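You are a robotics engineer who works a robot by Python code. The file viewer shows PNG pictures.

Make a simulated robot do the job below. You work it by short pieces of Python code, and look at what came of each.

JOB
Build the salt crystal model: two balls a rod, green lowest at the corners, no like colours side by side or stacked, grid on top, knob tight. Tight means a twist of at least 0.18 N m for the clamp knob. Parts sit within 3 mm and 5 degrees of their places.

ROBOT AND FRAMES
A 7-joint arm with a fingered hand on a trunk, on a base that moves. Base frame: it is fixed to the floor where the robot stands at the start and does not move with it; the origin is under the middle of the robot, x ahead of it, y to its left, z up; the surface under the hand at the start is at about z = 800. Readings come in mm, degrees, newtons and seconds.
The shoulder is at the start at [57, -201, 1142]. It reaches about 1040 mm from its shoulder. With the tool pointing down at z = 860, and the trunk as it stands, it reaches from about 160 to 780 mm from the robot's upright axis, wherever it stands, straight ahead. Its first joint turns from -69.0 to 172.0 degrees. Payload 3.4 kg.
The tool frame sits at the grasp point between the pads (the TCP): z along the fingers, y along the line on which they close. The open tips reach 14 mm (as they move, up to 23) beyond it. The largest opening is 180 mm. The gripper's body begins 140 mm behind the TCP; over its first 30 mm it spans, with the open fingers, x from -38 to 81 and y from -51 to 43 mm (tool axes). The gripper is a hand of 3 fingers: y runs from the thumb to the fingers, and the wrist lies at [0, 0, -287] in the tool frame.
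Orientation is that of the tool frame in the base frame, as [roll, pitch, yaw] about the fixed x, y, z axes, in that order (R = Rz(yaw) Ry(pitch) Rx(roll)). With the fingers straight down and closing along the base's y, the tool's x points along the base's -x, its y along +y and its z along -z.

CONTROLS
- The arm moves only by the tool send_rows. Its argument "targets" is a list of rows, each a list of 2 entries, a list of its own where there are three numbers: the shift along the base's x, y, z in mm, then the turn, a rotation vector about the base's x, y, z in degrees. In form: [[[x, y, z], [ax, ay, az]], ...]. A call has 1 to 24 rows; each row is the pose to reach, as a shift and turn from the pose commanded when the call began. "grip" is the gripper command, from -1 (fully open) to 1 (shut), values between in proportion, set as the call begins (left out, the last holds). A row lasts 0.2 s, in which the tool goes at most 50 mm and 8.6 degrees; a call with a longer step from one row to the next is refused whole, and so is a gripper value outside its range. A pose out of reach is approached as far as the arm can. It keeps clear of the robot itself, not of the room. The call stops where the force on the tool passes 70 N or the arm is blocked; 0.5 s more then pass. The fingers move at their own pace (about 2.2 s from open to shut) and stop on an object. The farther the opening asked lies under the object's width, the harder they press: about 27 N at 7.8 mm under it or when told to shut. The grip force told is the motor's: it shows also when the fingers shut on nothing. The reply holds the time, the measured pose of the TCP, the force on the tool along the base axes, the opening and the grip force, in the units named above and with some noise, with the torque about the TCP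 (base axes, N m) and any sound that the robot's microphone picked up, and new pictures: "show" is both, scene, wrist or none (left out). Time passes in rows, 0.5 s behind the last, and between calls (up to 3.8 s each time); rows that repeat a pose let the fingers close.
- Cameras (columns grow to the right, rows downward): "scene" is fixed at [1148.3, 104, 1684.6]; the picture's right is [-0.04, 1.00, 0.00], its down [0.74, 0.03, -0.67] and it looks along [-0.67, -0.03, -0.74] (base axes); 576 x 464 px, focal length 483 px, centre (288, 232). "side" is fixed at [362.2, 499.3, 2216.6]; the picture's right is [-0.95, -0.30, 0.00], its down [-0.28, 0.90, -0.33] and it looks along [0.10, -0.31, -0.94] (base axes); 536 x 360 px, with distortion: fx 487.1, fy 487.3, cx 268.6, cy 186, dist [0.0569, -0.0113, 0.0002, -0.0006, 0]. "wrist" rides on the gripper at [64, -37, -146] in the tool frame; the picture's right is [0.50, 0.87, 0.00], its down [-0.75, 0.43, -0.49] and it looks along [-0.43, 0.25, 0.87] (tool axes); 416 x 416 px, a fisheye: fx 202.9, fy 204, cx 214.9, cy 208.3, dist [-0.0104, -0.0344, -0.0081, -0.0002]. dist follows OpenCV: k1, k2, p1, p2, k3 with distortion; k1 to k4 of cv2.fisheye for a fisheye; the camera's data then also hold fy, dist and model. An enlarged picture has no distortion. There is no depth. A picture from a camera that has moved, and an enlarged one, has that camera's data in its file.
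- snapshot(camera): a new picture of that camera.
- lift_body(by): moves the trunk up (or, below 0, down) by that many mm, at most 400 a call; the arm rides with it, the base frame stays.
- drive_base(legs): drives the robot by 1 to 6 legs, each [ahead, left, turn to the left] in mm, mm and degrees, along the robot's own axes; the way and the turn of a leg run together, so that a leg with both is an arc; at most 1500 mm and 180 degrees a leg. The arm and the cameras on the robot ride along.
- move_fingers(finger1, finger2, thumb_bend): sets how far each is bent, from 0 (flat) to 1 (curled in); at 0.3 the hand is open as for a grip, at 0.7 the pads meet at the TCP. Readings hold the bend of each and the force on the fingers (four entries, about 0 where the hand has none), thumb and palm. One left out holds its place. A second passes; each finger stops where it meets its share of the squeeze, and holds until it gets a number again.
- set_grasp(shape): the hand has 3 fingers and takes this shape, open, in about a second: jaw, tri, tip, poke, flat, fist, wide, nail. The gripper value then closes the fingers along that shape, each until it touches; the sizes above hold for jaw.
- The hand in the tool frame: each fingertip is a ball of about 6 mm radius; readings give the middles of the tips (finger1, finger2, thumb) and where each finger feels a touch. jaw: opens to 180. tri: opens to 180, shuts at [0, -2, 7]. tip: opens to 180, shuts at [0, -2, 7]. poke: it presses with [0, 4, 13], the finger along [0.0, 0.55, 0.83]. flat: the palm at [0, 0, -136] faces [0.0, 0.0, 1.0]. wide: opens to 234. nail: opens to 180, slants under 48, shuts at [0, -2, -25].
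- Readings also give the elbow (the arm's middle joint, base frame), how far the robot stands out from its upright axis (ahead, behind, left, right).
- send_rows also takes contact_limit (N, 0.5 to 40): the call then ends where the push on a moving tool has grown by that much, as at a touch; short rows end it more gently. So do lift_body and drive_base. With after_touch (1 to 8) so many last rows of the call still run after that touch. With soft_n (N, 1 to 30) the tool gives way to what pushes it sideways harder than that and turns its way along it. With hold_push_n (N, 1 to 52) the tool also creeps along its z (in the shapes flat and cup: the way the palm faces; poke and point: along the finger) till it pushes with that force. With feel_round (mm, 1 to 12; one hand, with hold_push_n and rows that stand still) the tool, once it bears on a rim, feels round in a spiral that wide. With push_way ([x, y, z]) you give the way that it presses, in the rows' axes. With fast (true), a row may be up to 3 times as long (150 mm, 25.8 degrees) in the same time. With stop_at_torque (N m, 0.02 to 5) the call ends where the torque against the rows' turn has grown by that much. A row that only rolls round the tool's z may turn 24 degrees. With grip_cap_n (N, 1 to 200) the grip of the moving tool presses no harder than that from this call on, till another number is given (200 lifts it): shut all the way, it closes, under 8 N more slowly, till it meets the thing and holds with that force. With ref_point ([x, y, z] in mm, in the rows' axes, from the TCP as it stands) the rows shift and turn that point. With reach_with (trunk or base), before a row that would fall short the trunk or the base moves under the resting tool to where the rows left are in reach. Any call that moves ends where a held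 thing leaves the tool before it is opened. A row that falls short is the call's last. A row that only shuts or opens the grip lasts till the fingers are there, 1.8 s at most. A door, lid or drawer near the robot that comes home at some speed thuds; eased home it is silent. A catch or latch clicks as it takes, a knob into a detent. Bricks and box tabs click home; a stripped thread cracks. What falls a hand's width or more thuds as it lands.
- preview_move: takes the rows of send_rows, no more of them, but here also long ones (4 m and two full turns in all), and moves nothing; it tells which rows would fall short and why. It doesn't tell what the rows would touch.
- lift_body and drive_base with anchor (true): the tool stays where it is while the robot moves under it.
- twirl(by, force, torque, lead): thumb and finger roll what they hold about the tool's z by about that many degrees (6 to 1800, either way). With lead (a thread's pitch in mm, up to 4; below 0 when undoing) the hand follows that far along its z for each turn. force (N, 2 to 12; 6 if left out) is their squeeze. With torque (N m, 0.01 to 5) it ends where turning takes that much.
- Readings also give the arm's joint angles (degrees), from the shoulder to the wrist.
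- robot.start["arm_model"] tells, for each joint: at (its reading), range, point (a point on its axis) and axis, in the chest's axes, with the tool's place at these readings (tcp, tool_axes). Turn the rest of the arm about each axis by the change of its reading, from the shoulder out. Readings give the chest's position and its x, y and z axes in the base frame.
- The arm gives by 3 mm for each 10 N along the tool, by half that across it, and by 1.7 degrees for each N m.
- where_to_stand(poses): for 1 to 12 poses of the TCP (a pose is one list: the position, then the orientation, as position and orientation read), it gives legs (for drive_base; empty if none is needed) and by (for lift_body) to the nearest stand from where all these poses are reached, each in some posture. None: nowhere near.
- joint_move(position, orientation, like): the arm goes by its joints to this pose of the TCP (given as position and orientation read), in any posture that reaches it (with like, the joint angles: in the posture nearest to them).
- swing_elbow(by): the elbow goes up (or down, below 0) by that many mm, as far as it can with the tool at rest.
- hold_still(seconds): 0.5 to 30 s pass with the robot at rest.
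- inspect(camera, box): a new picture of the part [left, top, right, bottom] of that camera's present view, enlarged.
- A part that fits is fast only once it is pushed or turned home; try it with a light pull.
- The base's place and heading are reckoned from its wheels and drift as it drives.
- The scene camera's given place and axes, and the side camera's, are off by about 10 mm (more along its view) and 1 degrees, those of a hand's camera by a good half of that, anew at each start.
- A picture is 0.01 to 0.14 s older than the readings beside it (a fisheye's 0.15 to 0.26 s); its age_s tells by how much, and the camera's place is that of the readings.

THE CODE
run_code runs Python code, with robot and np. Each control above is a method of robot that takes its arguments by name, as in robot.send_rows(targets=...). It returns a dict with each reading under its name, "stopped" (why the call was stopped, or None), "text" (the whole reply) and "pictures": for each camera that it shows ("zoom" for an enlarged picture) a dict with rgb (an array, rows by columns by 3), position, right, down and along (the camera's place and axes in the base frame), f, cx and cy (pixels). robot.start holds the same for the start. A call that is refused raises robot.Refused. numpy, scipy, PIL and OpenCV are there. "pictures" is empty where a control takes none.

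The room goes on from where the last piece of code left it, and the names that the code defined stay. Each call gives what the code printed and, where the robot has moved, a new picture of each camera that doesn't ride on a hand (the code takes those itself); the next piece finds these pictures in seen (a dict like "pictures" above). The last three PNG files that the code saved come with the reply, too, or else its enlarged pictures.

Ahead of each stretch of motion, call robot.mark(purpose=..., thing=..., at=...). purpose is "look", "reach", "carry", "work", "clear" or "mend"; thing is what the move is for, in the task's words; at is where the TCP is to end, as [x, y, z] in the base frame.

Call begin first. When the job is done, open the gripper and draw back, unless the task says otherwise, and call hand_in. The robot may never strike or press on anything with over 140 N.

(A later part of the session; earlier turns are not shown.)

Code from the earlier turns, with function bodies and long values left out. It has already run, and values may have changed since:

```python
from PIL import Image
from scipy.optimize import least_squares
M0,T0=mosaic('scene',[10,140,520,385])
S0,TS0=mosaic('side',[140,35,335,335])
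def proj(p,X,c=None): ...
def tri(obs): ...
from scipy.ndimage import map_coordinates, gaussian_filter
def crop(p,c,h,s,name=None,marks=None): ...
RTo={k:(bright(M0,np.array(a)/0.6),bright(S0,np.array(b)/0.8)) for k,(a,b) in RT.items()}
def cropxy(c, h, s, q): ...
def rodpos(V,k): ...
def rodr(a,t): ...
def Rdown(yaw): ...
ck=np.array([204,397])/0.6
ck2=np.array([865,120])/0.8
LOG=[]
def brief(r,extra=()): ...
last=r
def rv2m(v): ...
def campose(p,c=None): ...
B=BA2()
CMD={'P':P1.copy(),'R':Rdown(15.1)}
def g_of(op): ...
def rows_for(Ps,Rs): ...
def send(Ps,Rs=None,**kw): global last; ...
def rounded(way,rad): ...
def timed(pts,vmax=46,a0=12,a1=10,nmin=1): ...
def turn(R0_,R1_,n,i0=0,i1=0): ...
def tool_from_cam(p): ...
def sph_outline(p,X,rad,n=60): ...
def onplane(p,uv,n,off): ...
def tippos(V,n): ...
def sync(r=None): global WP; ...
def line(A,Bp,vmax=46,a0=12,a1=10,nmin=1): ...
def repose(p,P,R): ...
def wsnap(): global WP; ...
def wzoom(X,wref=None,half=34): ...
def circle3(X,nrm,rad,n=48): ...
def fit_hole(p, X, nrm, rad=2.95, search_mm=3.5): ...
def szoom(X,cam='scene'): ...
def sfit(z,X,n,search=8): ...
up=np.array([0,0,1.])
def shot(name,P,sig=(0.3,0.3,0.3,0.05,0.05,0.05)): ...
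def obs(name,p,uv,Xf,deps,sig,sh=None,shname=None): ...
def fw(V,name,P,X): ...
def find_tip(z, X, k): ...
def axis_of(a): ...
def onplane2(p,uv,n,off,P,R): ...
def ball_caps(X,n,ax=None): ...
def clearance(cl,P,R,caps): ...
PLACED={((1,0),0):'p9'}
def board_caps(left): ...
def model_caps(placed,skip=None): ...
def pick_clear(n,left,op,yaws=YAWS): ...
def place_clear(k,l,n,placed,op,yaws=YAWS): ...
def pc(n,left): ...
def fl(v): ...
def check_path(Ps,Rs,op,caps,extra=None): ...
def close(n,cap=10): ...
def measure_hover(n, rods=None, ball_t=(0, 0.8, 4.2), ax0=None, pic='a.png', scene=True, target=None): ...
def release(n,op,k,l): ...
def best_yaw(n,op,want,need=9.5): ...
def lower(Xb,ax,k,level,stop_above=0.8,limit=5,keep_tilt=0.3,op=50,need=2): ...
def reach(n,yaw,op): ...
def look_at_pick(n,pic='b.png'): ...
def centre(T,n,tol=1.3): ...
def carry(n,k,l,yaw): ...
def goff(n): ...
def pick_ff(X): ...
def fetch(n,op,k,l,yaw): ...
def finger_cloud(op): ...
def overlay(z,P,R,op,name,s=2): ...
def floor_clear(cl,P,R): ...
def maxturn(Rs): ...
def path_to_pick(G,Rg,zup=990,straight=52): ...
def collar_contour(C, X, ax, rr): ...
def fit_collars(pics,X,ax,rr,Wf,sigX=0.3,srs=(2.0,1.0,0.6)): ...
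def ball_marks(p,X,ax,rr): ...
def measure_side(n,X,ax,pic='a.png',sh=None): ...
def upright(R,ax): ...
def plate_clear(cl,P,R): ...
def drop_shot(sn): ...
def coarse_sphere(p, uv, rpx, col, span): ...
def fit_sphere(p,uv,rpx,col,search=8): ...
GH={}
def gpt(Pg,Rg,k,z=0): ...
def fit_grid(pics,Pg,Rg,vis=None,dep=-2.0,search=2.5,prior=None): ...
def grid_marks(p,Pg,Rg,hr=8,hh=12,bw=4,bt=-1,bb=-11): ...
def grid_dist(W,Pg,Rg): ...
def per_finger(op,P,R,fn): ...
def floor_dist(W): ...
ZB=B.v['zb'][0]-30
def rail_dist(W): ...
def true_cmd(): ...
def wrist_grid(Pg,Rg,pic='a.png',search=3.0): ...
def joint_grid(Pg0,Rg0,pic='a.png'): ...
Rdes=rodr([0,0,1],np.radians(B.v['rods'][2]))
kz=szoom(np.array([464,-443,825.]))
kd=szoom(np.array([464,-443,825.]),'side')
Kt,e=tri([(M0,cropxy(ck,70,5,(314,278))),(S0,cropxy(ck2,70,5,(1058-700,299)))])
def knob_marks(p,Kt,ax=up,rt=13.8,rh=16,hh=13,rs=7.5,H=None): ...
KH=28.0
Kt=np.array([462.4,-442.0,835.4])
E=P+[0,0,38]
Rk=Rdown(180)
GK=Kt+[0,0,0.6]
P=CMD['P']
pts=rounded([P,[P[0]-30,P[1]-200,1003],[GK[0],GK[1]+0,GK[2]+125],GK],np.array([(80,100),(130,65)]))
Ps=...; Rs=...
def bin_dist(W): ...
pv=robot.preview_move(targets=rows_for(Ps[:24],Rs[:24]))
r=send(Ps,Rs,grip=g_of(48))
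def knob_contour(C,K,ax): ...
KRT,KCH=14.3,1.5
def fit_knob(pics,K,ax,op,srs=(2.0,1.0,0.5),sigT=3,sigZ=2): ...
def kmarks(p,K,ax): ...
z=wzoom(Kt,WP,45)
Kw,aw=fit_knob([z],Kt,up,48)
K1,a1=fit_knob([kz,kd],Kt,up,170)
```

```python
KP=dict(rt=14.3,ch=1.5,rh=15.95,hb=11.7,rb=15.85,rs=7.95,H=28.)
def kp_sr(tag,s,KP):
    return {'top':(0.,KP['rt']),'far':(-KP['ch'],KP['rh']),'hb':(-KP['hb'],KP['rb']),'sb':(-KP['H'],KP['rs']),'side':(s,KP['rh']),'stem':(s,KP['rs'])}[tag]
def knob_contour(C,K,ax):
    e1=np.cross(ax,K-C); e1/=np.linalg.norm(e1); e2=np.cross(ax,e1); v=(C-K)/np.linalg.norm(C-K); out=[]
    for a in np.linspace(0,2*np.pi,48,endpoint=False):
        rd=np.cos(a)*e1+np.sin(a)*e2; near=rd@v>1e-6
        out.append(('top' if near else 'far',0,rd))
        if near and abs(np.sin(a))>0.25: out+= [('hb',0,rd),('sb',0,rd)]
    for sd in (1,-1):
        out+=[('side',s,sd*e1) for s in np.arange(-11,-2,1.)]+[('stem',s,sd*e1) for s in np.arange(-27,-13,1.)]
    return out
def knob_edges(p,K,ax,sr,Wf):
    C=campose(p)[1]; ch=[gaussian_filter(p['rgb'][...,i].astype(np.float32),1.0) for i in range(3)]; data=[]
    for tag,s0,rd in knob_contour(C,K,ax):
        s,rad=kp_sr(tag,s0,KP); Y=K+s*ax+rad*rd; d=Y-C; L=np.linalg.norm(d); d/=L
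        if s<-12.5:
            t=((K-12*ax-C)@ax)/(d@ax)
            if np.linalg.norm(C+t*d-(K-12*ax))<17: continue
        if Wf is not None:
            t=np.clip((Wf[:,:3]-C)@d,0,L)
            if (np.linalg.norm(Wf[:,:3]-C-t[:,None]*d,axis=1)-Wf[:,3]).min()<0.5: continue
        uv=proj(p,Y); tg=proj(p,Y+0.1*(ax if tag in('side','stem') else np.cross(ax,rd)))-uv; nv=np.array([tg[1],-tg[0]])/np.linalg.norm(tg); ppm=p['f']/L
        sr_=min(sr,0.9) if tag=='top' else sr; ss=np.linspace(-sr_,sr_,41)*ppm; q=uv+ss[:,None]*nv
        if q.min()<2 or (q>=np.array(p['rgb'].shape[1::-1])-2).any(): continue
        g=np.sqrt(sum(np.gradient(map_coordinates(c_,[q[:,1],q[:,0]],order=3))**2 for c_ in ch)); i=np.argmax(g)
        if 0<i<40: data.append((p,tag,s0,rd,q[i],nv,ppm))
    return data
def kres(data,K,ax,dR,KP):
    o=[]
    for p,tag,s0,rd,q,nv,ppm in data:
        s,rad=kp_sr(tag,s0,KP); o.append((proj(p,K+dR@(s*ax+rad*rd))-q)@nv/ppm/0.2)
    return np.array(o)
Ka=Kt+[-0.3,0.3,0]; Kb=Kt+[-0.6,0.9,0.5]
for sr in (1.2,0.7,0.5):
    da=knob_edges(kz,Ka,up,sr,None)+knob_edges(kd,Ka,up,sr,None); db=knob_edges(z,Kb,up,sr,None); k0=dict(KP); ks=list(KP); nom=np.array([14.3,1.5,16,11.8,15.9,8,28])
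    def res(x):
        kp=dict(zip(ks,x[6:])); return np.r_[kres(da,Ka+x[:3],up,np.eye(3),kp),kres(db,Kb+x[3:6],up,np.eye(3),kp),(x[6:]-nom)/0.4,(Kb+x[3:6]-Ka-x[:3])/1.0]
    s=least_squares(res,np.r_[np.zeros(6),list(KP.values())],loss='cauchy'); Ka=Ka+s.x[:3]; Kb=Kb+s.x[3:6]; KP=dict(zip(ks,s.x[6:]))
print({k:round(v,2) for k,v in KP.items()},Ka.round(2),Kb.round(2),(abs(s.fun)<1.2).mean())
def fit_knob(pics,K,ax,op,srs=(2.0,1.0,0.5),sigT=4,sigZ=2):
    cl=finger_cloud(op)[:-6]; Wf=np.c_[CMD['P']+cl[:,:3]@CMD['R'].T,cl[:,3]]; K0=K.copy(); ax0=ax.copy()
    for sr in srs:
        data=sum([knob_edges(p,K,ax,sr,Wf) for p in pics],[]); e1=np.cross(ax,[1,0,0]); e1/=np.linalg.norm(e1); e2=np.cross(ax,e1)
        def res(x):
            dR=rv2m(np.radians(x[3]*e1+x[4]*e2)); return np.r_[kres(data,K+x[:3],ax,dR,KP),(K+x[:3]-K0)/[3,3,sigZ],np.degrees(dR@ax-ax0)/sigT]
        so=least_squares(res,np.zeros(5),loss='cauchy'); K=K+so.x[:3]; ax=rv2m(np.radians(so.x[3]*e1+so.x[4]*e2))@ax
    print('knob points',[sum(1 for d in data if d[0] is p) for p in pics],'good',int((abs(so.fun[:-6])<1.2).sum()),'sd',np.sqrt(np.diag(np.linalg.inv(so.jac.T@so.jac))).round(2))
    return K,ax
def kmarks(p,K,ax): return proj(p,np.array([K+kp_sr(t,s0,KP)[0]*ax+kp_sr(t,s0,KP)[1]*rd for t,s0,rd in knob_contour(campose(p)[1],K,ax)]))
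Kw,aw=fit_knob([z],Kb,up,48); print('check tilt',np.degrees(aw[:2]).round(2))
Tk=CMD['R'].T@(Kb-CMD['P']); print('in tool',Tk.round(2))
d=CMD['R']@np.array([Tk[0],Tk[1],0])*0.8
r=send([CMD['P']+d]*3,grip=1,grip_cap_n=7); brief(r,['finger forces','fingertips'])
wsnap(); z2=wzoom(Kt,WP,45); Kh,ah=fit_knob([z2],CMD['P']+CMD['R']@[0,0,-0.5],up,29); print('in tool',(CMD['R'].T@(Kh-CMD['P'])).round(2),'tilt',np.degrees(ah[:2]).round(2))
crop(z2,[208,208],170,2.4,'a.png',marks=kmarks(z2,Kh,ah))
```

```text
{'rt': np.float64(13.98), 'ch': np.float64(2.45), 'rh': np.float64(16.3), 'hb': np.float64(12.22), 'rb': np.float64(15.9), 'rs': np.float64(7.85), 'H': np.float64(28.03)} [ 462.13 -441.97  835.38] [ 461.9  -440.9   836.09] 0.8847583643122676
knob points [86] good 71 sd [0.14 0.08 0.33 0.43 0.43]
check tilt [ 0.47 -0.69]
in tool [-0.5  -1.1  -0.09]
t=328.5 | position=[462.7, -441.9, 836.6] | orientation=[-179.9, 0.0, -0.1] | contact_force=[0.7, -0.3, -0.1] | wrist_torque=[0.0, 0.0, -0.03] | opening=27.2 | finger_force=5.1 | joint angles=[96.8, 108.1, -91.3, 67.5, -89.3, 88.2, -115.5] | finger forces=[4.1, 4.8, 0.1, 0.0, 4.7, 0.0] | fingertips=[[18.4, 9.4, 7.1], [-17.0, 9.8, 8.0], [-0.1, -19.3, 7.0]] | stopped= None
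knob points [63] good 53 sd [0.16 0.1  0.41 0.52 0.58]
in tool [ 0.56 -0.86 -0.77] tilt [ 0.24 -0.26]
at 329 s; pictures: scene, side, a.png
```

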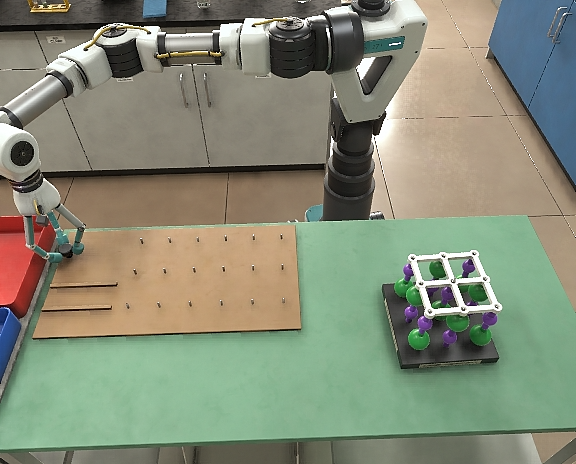

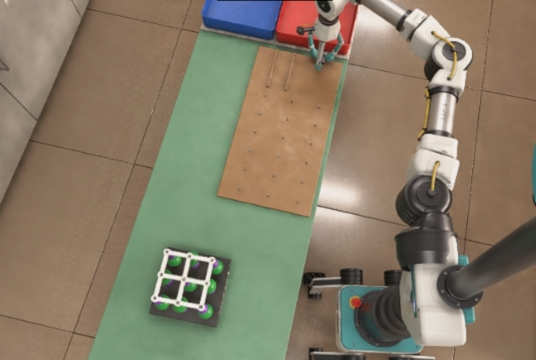

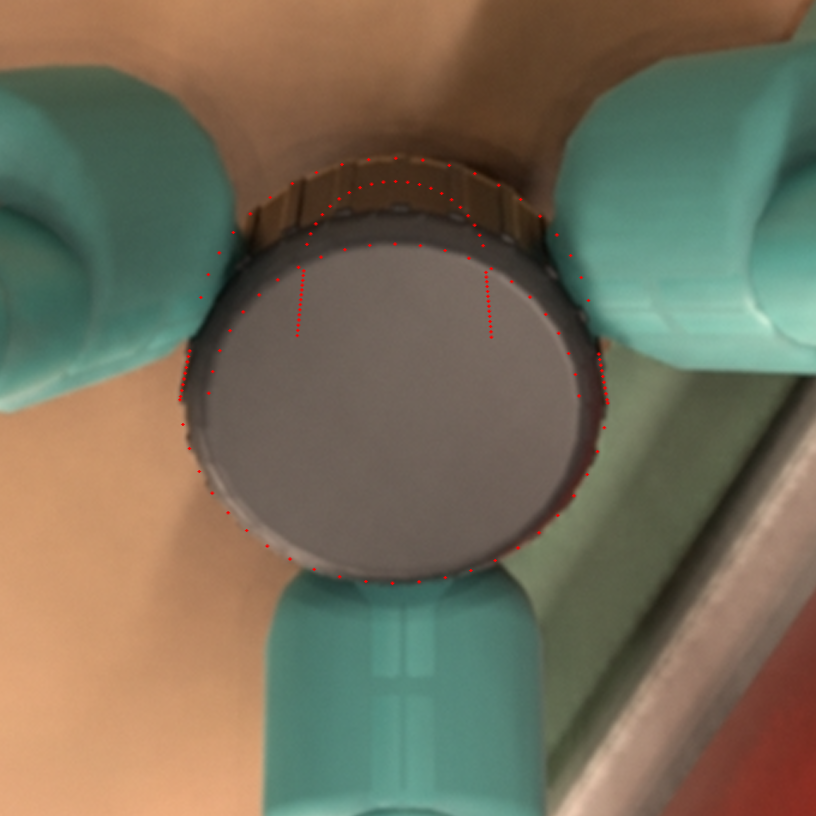

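```python
Tk=CMD['R'].T@(Kh-CMD['P']); rc=rodpos(B.v,(1,1)); Rk=Rdown(272); H=rc+[0,0,10+KH]-Rk@Tk; P=CMD['P']; top=H[2]+7
pts=rounded([P,P+[0,0,115],[H[0]-55,H[1]-300,top],[H[0],H[1],top],H],np.array([(70,90),(90,90),(50,7)]))
Ps=timed(pts,49.3,12,9); Rs=turn(CMD['R'],Rk,len(Ps),4,2); print(len(Ps),maxturn(Rs))
gridcaps=[[*gpt(np.r_[rc[:2],946],Rdes,a),*gpt(np.r_[rc[:2],946],Rdes,b),9] for i in range(3) for a,b in (((i,0),(i,2)),((0,i),(2,i)))]
c=check_path(Ps,Rs,29,model_caps(PLACED)+gridcaps,np.array([[0,0,20,8],[0,0,6,16]])); print(c.min(),c.argmin()/4-2,min(per_finger(30,p_,r_,bin_dist).min() for p_,r_ in zip(Ps,Rs))); assert c.min()>5 and len(Ps)<=24
pv=robot.preview_move(targets=rows_for(Ps,Rs)); print(pv['text']); assert 'every row is in reach' in pv['text']
robot.mark(purpose='carry',thing='clamp knob',at=fl(rc+[0,0,KH-5]))
r=send(Ps,Rs,grip_cap_n=10); brief(r,['finger forces','fingertips']); assert r['stopped'] is None
wsnap(); K0=CMD['P']+CMD['R']@Tk; z3_=wzoom(K0,WP,45); zs=szoom(K0-[0,0,20])
Kh,ah=fit_knob([z3_],K0,up,29); print('wrist only',Kh.round(2),np.degrees(ah[:2]).round(2))
Kh,ah=fit_knob([z3_,zs],Kh,ah,29,srs=(1.2,0.7,0.5)); print('both',Kh.round(2),'in tool',(CMD['R'].T@(Kh-CMD['P'])).round(2),'tilt',np.degrees(ah[:2]).round(2),'bore - rod',(Kh-KH*ah-rc).round(2))
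Image.fromarray(np.hstack([crop(z3_,[208,208],170,2,marks=kmarks(z3_,Kh,ah)),crop(zs,proj(zs,Kh-[0,0,22]),113.4,3,marks=np.vstack([kmarks(zs,Kh,ah),proj(zs,rc)]))[:680,:680]])).save('a.png')
```

```text
24 5.41176470588236
8.559248800269444 23.0 20.123546457211482
every row is in reach
fingertips at the last pose, as now bent (base frame): [[632.0, 396.0, 994.0], [633.0, 361.0, 993.0], [602.0, 377.0, 994.0]]
t=333.9 | position=[622.7, 378.8, 1001.9] | orientation=[-179.9, 0.0, 91.7] | contact_force=[-0.6, -0.2, -0.2] | wrist_torque=[0.0, -0.01, -0.01] | opening=28.2 | finger_force=7.2 | joint angles=[106.6, 22.0, -82.6, 69.1, -85.7, 103.3, -118.6] | finger forces=[5.4, 7.1, 0.0, 0.1, 7.8, 0.0] | fingertips=[[16.9, 10.0, 7.0], [-16.8, 10.0, 7.5], [-0.1, -19.3, 7.0]] | stopped= None
knob points [65] good 59 sd [0.11 0.17 0.43 0.6  0.51]
wrist only [ 621.98  378.19 1001.53] [-0.6  -0.19]
knob points [53, 44] good 72 sd [0.05 0.05 0.09 0.24 0.28]
both [ 622.01  378.31 1001.42] in tool [ 0.65 -0.56 -0.61] tilt [-1.19 -2.27] bore - rod [0.88 1.21 9.87]
at 334 s; pictures: scene, side, a.png
```

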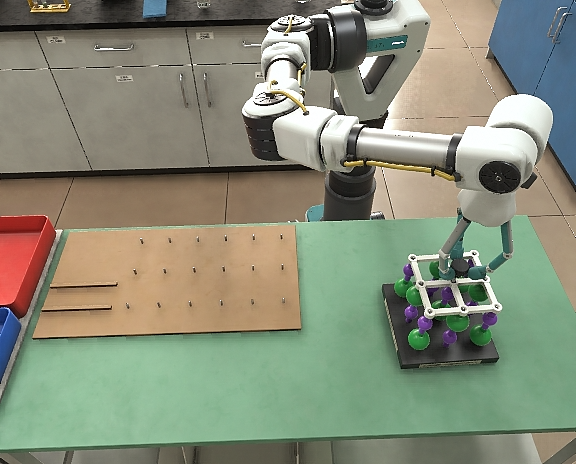

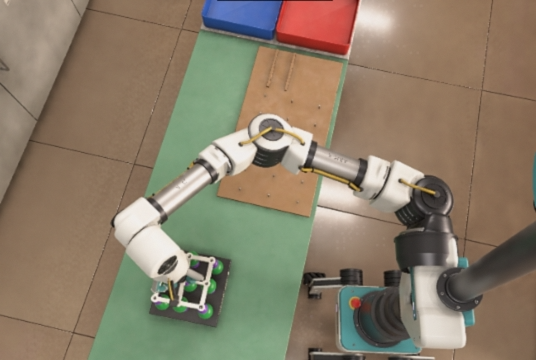

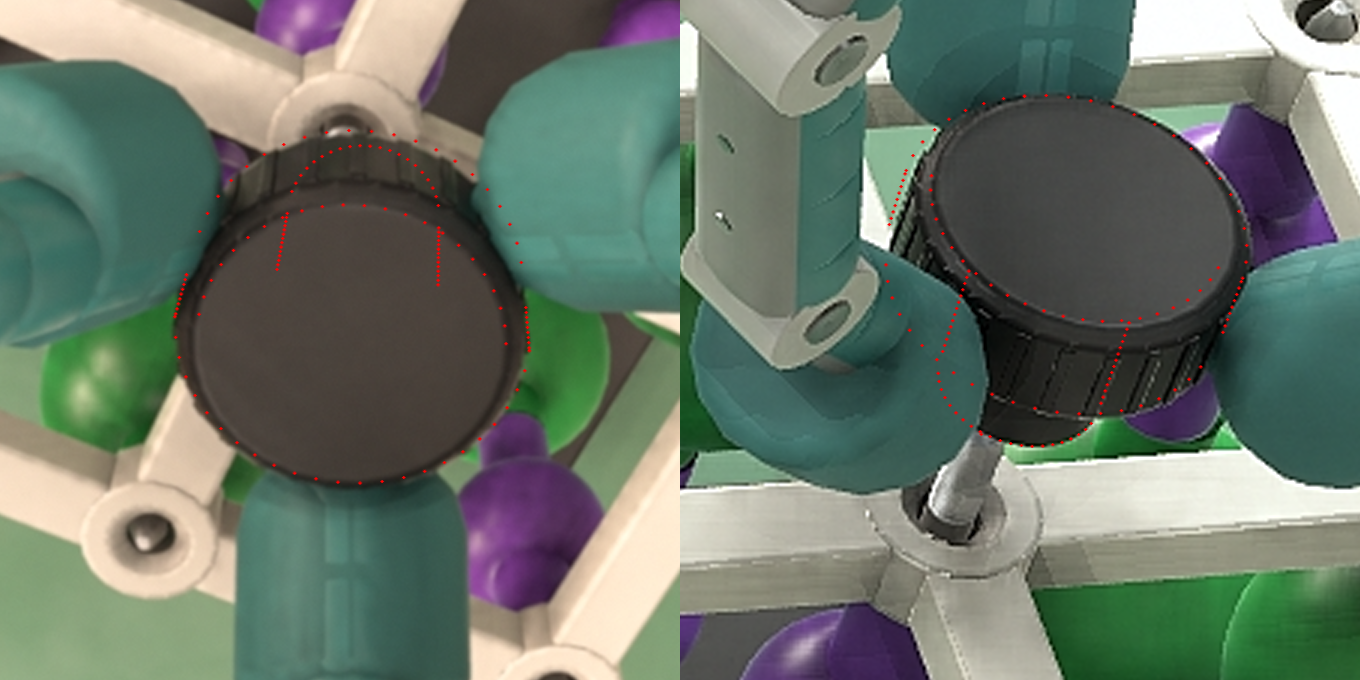

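```python
out=[]
for t0_ in [(0,0),(-1.2,-2.3)]:
    Ks,as_=fit_knob([zs],Kh,axis_of(t0_),29,srs=(1.2,0.7,0.5),sigZ=0.5); print('scene',Ks.round(2),np.degrees(as_[:2]).round(2),(Ks-KH*as_-rc).round(2))
    Kw,aw=fit_knob([z3_],Kh,axis_of(t0_),29,srs=(1.2,0.7,0.5),sigZ=0.5); print('wrist',Kw.round(2),np.degrees(aw[:2]).round(2),(Kw-KH*aw-rc).round(2))
g=lambda p:{**p,'rgb':(255*(p['rgb']/255.)**0.6).astype(np.uint8)}
Image.fromarray(np.hstack([crop(g(z3_),[213,205],120,3.3,marks=kmarks(z3_,Kw,aw))[:790],crop(g(zs),proj(zs,Kh-[0,0,12]),72,5.5,marks=kmarks(zs,Ks,as_))[:790]])).save('a.png')
```

```text
knob points [70] good 55 sd [0.37 0.19 0.48 0.18 0.28]
scene [ 622.53  379.02 1001.42] [ 0.08 -0.84] [0.77 1.23 9.84]
knob points [61] good 54 sd [0.09 0.14 0.35 0.58 0.51]
wrist [ 621.99  378.12 1001.35] [-0.3   0.07] [ 0.42 -0.12  9.76]
knob points [70] good 55 sd [0.37 0.19 0.48 0.18 0.28]
scene [ 622.53  379.02 1001.42] [ 0.07 -0.89] [0.78 1.25 9.84]
knob points [65] good 58 sd [0.09 0.13 0.34 0.62 0.51]
wrist [ 621.99  378.18 1001.47] [-0.74 -0.26] [0.63 0.1  9.89]
at 334 s; pictures: a.png
```

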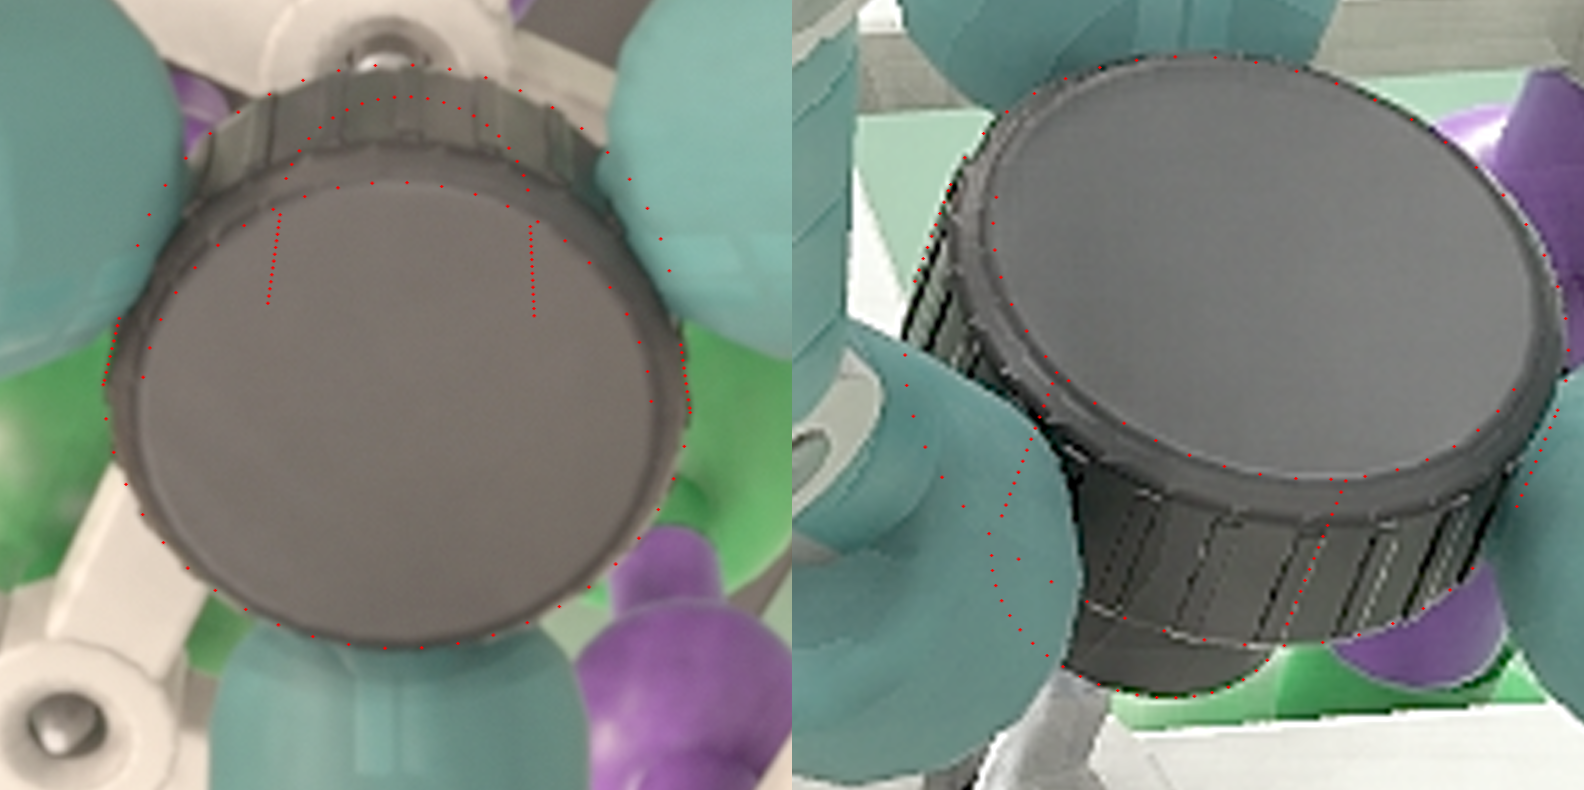

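```python
Kcur=np.array([622.5,379.0,1001.4]); offK=CMD['P']-Kcur; xy=rc[:2]+[-0.05,-0.3]
zs_=[997,994,991.5,989,986.5,984,981.5,979.5]
Ps=[np.r_[xy,z_]+offK for z_ in zs_]
r=send(Ps,contact_limit=2.5); print(r['text'])
CMD['P'][:2]=Ps[-1][:2]
zs=szoom(rc); Ks,as_=fit_knob([zs],np.r_[xy,CMD['P'][2]-offK[2]],up,29,sigZ=1.5); print(Ks.round(2),np.degrees(as_[:2]).round(2),(Ks-KH*as_-rc).round(2))
crop(zs,proj(zs,rc+[0,0,5]),120,4,'a.png',marks=kmarks(zs,Ks,as_))
```

```text
t: 336.1
position: [622.2, 376.6, 982.5]
orientation: [-179.9, 0.0, 91.7]
contact_force: [0.1, 0.0, -0.9]
wrist_torque: [0.0, -0.04, -0.03]
opening: 28.1
finger_force: 8.2
shape: jaw
bend: [0.64, 0.64, 0.63]
finger forces: [6.3, 7.9, 0.0, 0.0, 8.8, 0.1]
fingertips: [[18.4, 9.5, 7.4], [-16.2, 10.3, 6.8], [-0.1, -19.3, 7.0]]
touch: [[13.6, 8.1, 7.1], [-12.5, 7.5, 6.1], [0.0, -16.5, 7.6]]
joint angles: [105.0, 22.7, -83.0, 70.5, -86.4, 101.9, -118.0]
elbow: [492.1, 53.1, 1198.2]
joints allow a turn about the tool's z of: [290.0, -50.0]
trunk travel left (down, up): [-251.0, 291.0]
robot x, y, heading: [4.3, 256.0, 14.6]
stands out: [731.0, 286.0, 267.0, 401.0]
chest position: [45.7, 262.8, 1144.8]
chest axes: [[0.9582, 0.2565, -0.1268], [-0.2583, 0.9661, 0.0028], [0.1233, 0.03, 0.9919]]
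stopped in row 8: the force on the tool changed by as much as was asked; the commanded pose now lies on the row's line, as far along as the tool got
knob points [67] good 61 sd [0.85 0.44 1.16 0.18 0.29]
[622.53 378.02 983.43] [ 0.19 -0.12] [ 0.73 -0.13 -8.15]
at 336 s; pictures: scene, side, a.png
```

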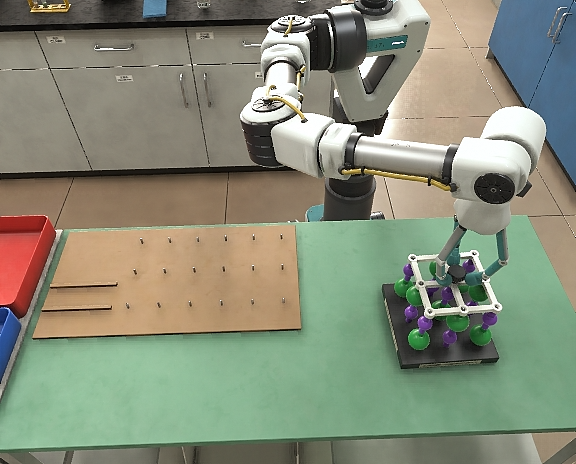

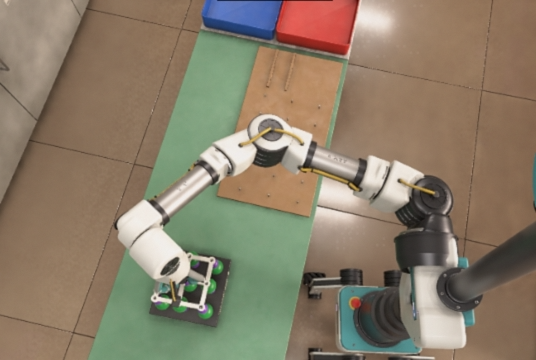

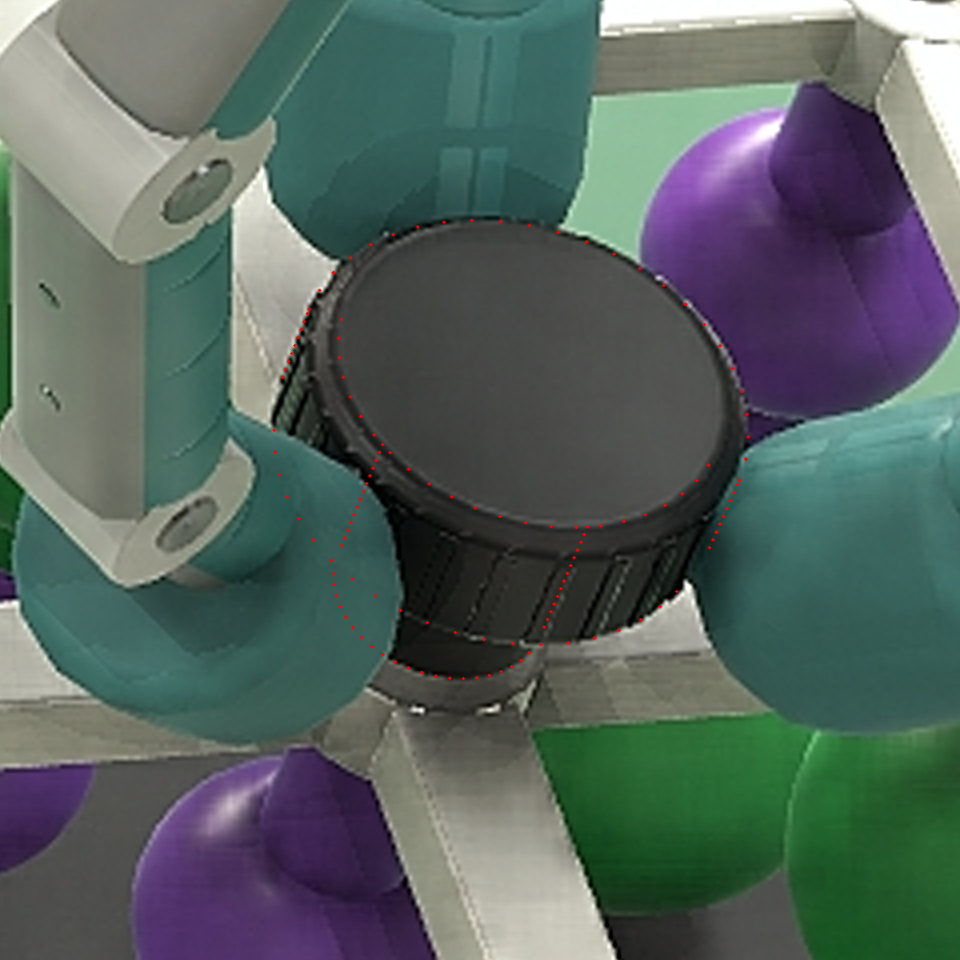

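```python
def knob_height(pic='a.png',z0=982.):
    zs=szoom(rc); cl=finger_cloud(last['opening']+1)[:-6]; Wf=np.c_[CMD['P']+cl[:,:3]@CMD['R'].T,cl[:,3]]; K=np.r_[rc[:2],z0]; lat=np.array([0.46,0.89,0])
    for sr in (1.8,0.9,0.5):
        data=knob_edges(zs,K,up,sr,Wf); s=least_squares(lambda x:np.r_[kres(data,K+x[0]*up+x[1]*lat,up,np.eye(3),KP),x[1]/0.5],np.zeros(2),loss='cauchy'); K=K+s.x[0]*up+s.x[1]*lat
    print('knob top',K.round(2),'points',len(data),'good',int((abs(s.fun)<1.2).sum()))
    crop(zs,proj(zs,rc+[0,0,0]),190,2.6,pic,marks=np.vstack([kmarks(zs,K,up)]+[proj(zs,rodpos(B.v,k)) for k in RTo if k!=(1,1)])); return K
K=knob_height(z0=982.5)
def roll_rows(total,step,shift=(0,0,0),first=None):
    n=int(np.ceil(abs(total)/step)); a=np.linspace(0,total,n+1)[1:]
    if first: a=np.r_[np.sign(total)*first,np.linspace(np.sign(total)*first,total,int(np.ceil((abs(total)-first)/step))+1)[1:]]
    return a
def roll(angles,shift=(0,0,0),**kw):
    # positive = clockwise seen from above
    global last
    tg=[[[float(x) for x in shift],[0,0,float(-(((a+180)%360)-180))]] for a in angles]; q0=last['joint angles'][6]
    r=robot.send_rows(targets=tg,**kw); last=r; LOG.append({k:v for k,v in r.items() if k!='pictures'})
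    done=angles[-1] if r['stopped'] is None else r['joint angles'][6]-q0
    CMD['R']=rodr([0,0,1],np.radians(-done))@CMD['R']; CMD['P']=CMD['P']+np.array(shift,float)
    return r
robot.mark(purpose='work',thing='clamp knob',at=fl(CMD['P']))
sh_=CMD['R']@np.array([0.6,-0.55,0])
r=roll(roll_rows(276,23,first=7),shift=sh_.round(2),hold_push_n=3,stop_at_torque=0.15); print(r['text'])
K=knob_height('b.png',982)
```

```text
knob top [621.81 378.38 982.45] points 67 good 61
t: 339.6
position: [620.8, 377.8, 980.9]
orientation: [-179.9, 0.0, 175.7]
contact_force: [1.8, 1.9, 2.7]
wrist_torque: [-0.02, -0.06, 0.05]
opening: 29.2
finger_force: 9.9
shape: jaw
bend: [0.65, 0.64, 0.63]
finger forces: [8.0, 11.1, 0.0, 0.1, 9.2, 0.0]
fingertips: [[15.8, 9.4, 5.2], [-18.2, 10.1, 7.5], [-0.6, -19.9, 6.0]]
touch: [[12.9, 9.3, 6.0], [-14.9, 8.1, 7.6], [-0.1, -15.2, 6.1]]
joint angles: [106.7, 22.8, -86.2, 70.7, -84.2, 100.1, 157.8]
elbow: [491.0, 52.0, 1204.2]
joints allow a turn about the tool's z of: [10.0, -330.0]
trunk travel left (down, up): [-251.0, 291.0]
robot x, y, heading: [4.3, 256.0, 14.6]
stands out: [730.0, 286.0, 267.0, 400.0]
chest position: [45.7, 262.8, 1144.9]
chest axes: [[0.9582, 0.2566, -0.1268], [-0.2583, 0.9661, 0.0028], [0.1232, 0.0301, 0.9919]]
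knob top [621.78 378.34 981.79] points 84 good 73
at 340 s; pictures: scene, side, a.png, b.png
```

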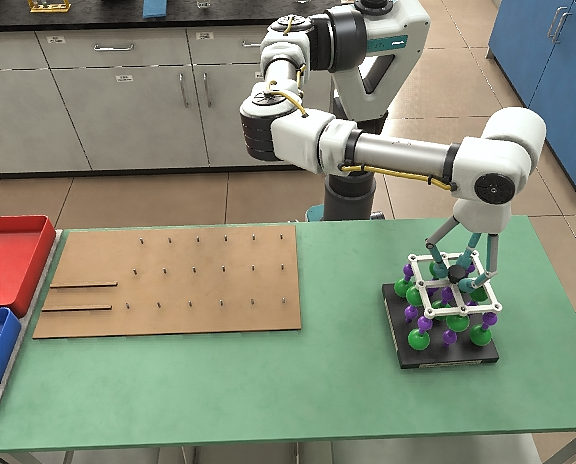

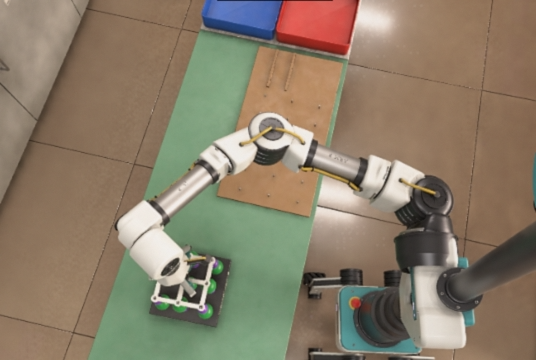

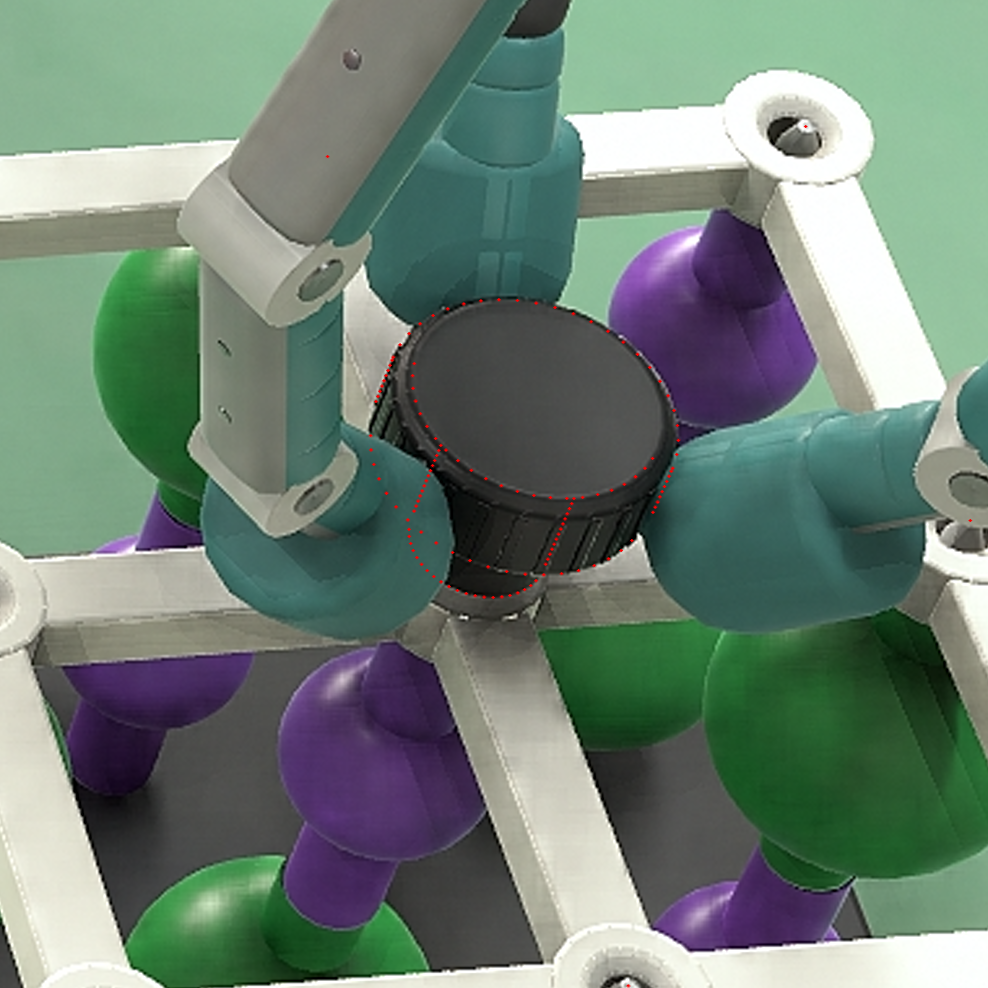

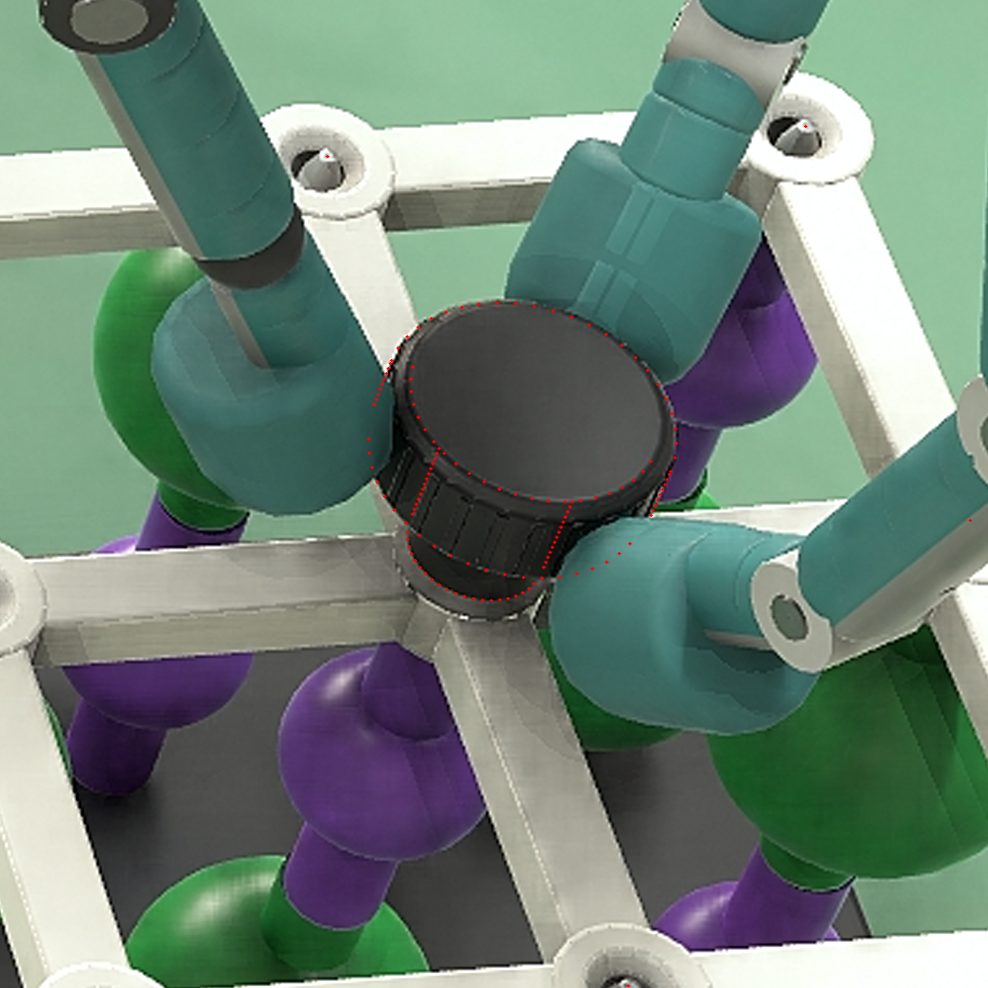

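```python
def regrip(back,shift=(0,0,0),cap=10):
    a=np.r_[0,roll_rows(-back,23.5)]
    r=roll(a,shift=shift,grip=g_of(43)); assert r['stopped'] is None,r['text']
    brief(r)
    r=roll([0],grip=1,grip_cap_n=cap); print('  closed',r['opening'],r['finger forces'],r['contact_force'],r['wrist_torque']); return r
regrip(315,shift=(0.4,0.4,1.0))
r=roll(roll_rows(315,23),stop_at_torque=0.12,hold_push_n=2); print(r['text'])
K=knob_height('b.png',981.1)
zs=szoom(rc); Pq,Rq=np.r_[rc[:2],952.],Rdes
for k in GH:
    X=gpt(Pq,Rq,k); uv=proj(zs,X)
    if k!=(1,1) and uv.min()>35 and (uv<np.array([540,430])).all():
        crop_=None
print('grid top by rod tips',B.v['rods'][4])
```

```text
t=343.9 | position=[620.7, 377.5, 980.9] | orientation=[-179.7, 0.0, 130.9] | contact_force=[-0.5, 1.1, -0.4] | wrist_torque=[0.05, 0.01, -0.02] | opening=43.3 | finger_force=0.0 | joint angles=[103.4, 22.3, -80.3, 70.5, -88.6, 103.5, -156.9] | stopped= None
  closed 28.5 [5.9, 6.0, 0.1, 0.1, 5.8, 0.0] [0.2, 0.3, 0.6] [0.0, 0.01, -0.03]
t: 349.2
position: [621.2, 378.7, 979.9]
orientation: [-179.9, 0.1, 176.0]
contact_force: [2.1, 0.0, 0.1]
wrist_torque: [0.02, -0.01, 0.03]
opening: 30.7
finger_force: 10.3
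shape: jaw
bend: [0.64, 0.64, 0.63]
finger forces: [8.9, 8.9, 0.1, 0.0, 8.0, 0.0]
fingertips: [[17.0, 10.0, 6.1], [-17.7, 9.7, 6.3], [-0.3, -19.4, 6.0]]
touch: [[14.5, 8.8, 7.0], [-14.2, 8.7, 6.9], [0.4, -14.5, 6.1]]
joint angles: [103.8, 22.6, -81.2, 71.0, -88.2, 102.7, 157.9]
elbow: [494.3, 53.3, 1190.7]
joints allow a turn about the tool's z of: [10.0, -330.0]
trunk travel left (down, up): [-251.0, 291.0]
robot x, y, heading: [4.3, 256.0, 14.6]
stands out: [731.0, 286.0, 267.0, 402.0]
chest position: [45.9, 262.8, 1144.9]
chest axes: [[0.9582, 0.2565, -0.127], [-0.2582, 0.9661, 0.0028], [0.1234, 0.0301, 0.9919]]
knob top [621.78 378.34 981.11] points 80 good 66
grid top by rod tips 952.240915888222
at 349 s; pictures: scene, side, b.png
```

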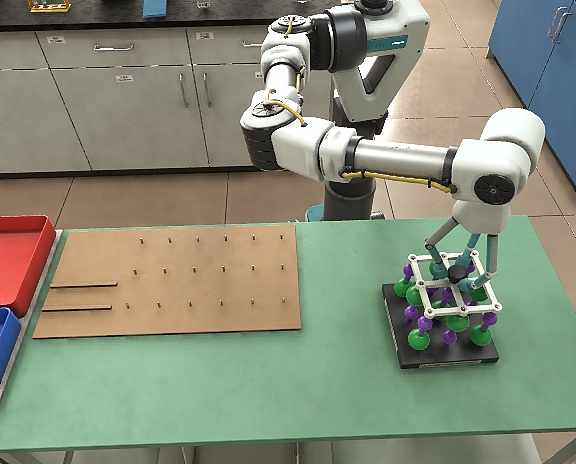

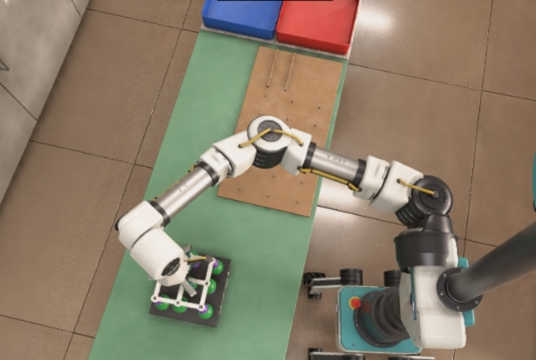

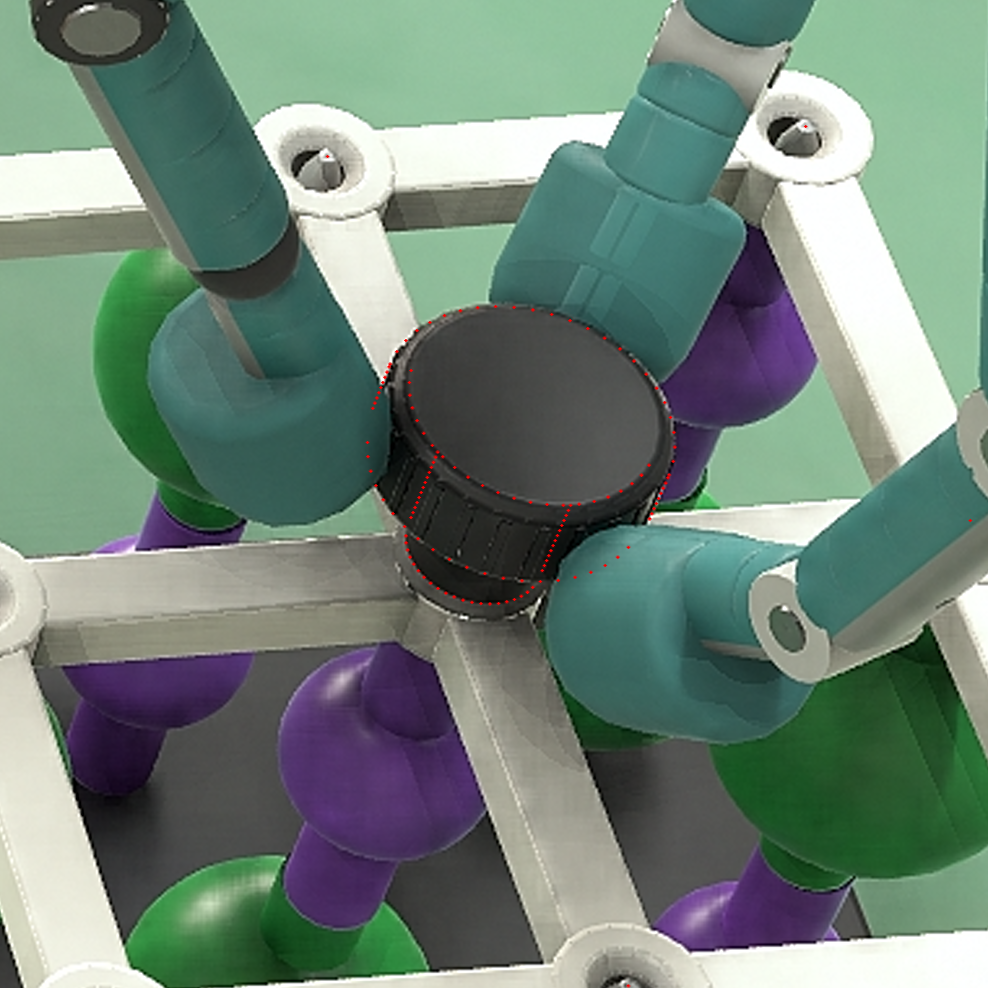

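```python
regrip(315,shift=(0,0,0.8))
a=np.r_[np.linspace(0,161,8)[1:],np.linspace(161,315,13)[1:]]
r=roll(a,stop_at_torque=0.12,hold_push_n=2); print(r['text'])
K=knob_height('b.png',980.4)
```

```text
t=353.7 | position=[621.5, 377.7, 980.4] | orientation=[-179.6, -0.1, 130.9] | contact_force=[-0.1, 0.2, 0.0] | wrist_torque=[-0.05, 0.0, 0.01] | opening=43.5 | finger_force=0.0 | joint angles=[102.5, 22.2, -78.9, 70.4, -89.6, 104.3, -157.2] | stopped= None
  closed 28.3 [5.3, 5.4, 0.0, 0.1, 5.7, 0.1] [-0.6, -0.1, -0.2] [0.03, -0.03, 0.0]
t: 359.5
position: [621.6, 377.2, 977.2]
orientation: [-180.0, 0.1, 175.9]
contact_force: [2.2, -1.3, 1.1]
wrist_torque: [-0.01, -0.02, 0.04]
opening: 28.7
finger_force: 9.9
shape: jaw
bend: [0.64, 0.64, 0.64]
finger forces: [9.2, 9.2, 0.1, 0.0, 8.3, 0.0]
fingertips: [[17.0, 11.2, 6.6], [-17.0, 9.4, 8.1], [0.1, -18.4, 5.5]]
touch: [[14.4, 9.3, 6.3], [-14.4, 9.0, 6.6], [0.7, -13.9, 5.5]]
joint angles: [102.0, 22.4, -78.2, 70.9, -90.4, 104.4, 158.0]
elbow: [496.8, 56.3, 1177.4]
joints allow a turn about the tool's z of: [10.0, -330.0]
trunk travel left (down, up): [-251.0, 291.0]
robot x, y, heading: [4.3, 256.0, 14.6]
stands out: [731.0, 286.0, 267.0, 403.0]
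chest position: [45.8, 262.4, 1144.9]
chest axes: [[0.9582, 0.2566, -0.1268], [-0.2582, 0.9661, 0.0032], [0.1234, 0.0297, 0.9919]]
knob top [621.77 378.32 980.45] points 62 good 55
at 360 s; pictures: scene, side, b.png
```

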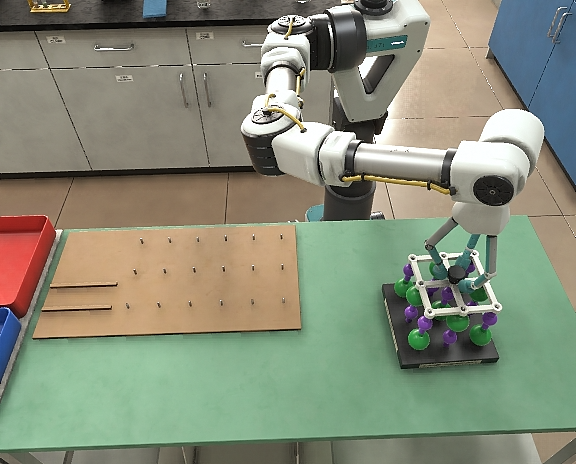

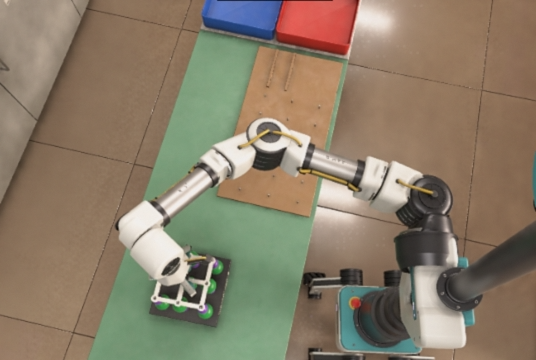

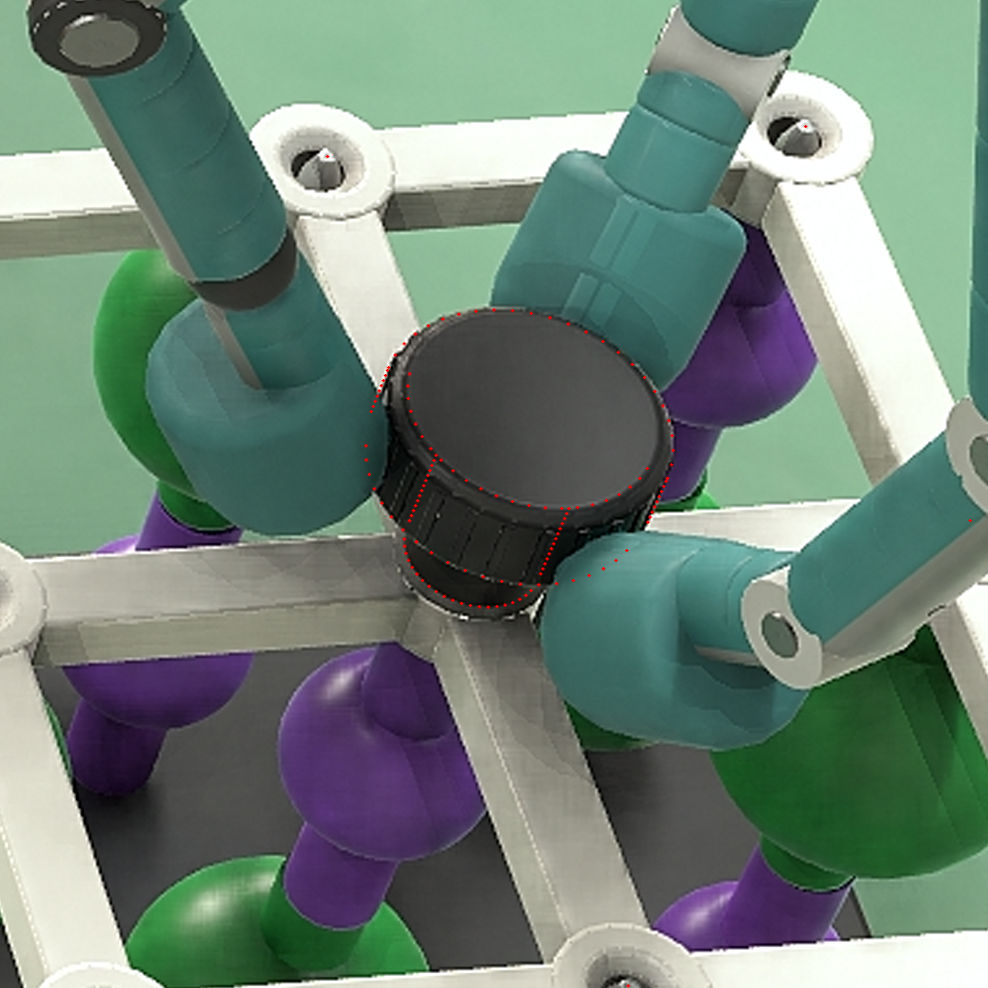

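```python
regrip(315,shift=(0.3,0,2.8),cap=14)
r=roll(np.linspace(0,252,25)[1:],stop_at_torque=0.12); print(r['text'])
K=knob_height('b.png',980.)
```

```text
t=363.1 | position=[621.3, 378.4, 982.0] | orientation=[-179.9, -0.4, 130.7] | contact_force=[-0.3, 0.2, 0.0] | wrist_torque=[0.01, 0.03, 0.02] | opening=44.1 | finger_force=0.1 | joint angles=[102.7, 22.4, -79.1, 70.5, -89.4, 103.9, -157.1] | stopped= None
  closed 30.7 [9.0, 9.0, 0.0, 0.0, 9.2, 0.1] [0.6, -0.2, 0.8] [0.05, -0.04, 0.0]
t: 370.2
position: [622.9, 378.3, 979.6]
orientation: [179.9, -0.2, -121.1]
contact_force: [1.9, 2.8, -0.7]
wrist_torque: [0.02, 0.01, -0.01]
opening: 30.4
finger_force: 14.3
shape: jaw
bend: [0.64, 0.64, 0.63]
finger forces: [12.6, 14.6, 0.1, 0.0, 11.9, 0.0]
fingertips: [[16.6, 10.3, 6.2], [-16.9, 9.1, 7.0], [-0.4, -19.1, 6.2]]
touch: [[14.4, 8.8, 5.5], [-13.9, 7.4, 7.2], [-0.4, -14.9, 5.6]]
joint angles: [103.8, 22.5, -81.0, 70.7, -88.2, 102.9, 94.9]
elbow: [493.8, 56.3, 1191.1]
joints allow a turn about the tool's z of: [80.0, -260.0]
trunk travel left (down, up): [-251.0, 291.0]
robot x, y, heading: [4.3, 256.0, 14.6]
stands out: [732.0, 286.0, 267.0, 401.0]
chest position: [46.6, 261.9, 1143.9]
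chest axes: [[0.958, 0.2564, -0.1283], [-0.2583, 0.9661, 0.0022], [0.1245, 0.0311, 0.9917]]
knob top [621.75 378.28 979.77] points 41 good 33
at 370 s; pictures: scene, side, b.png
```

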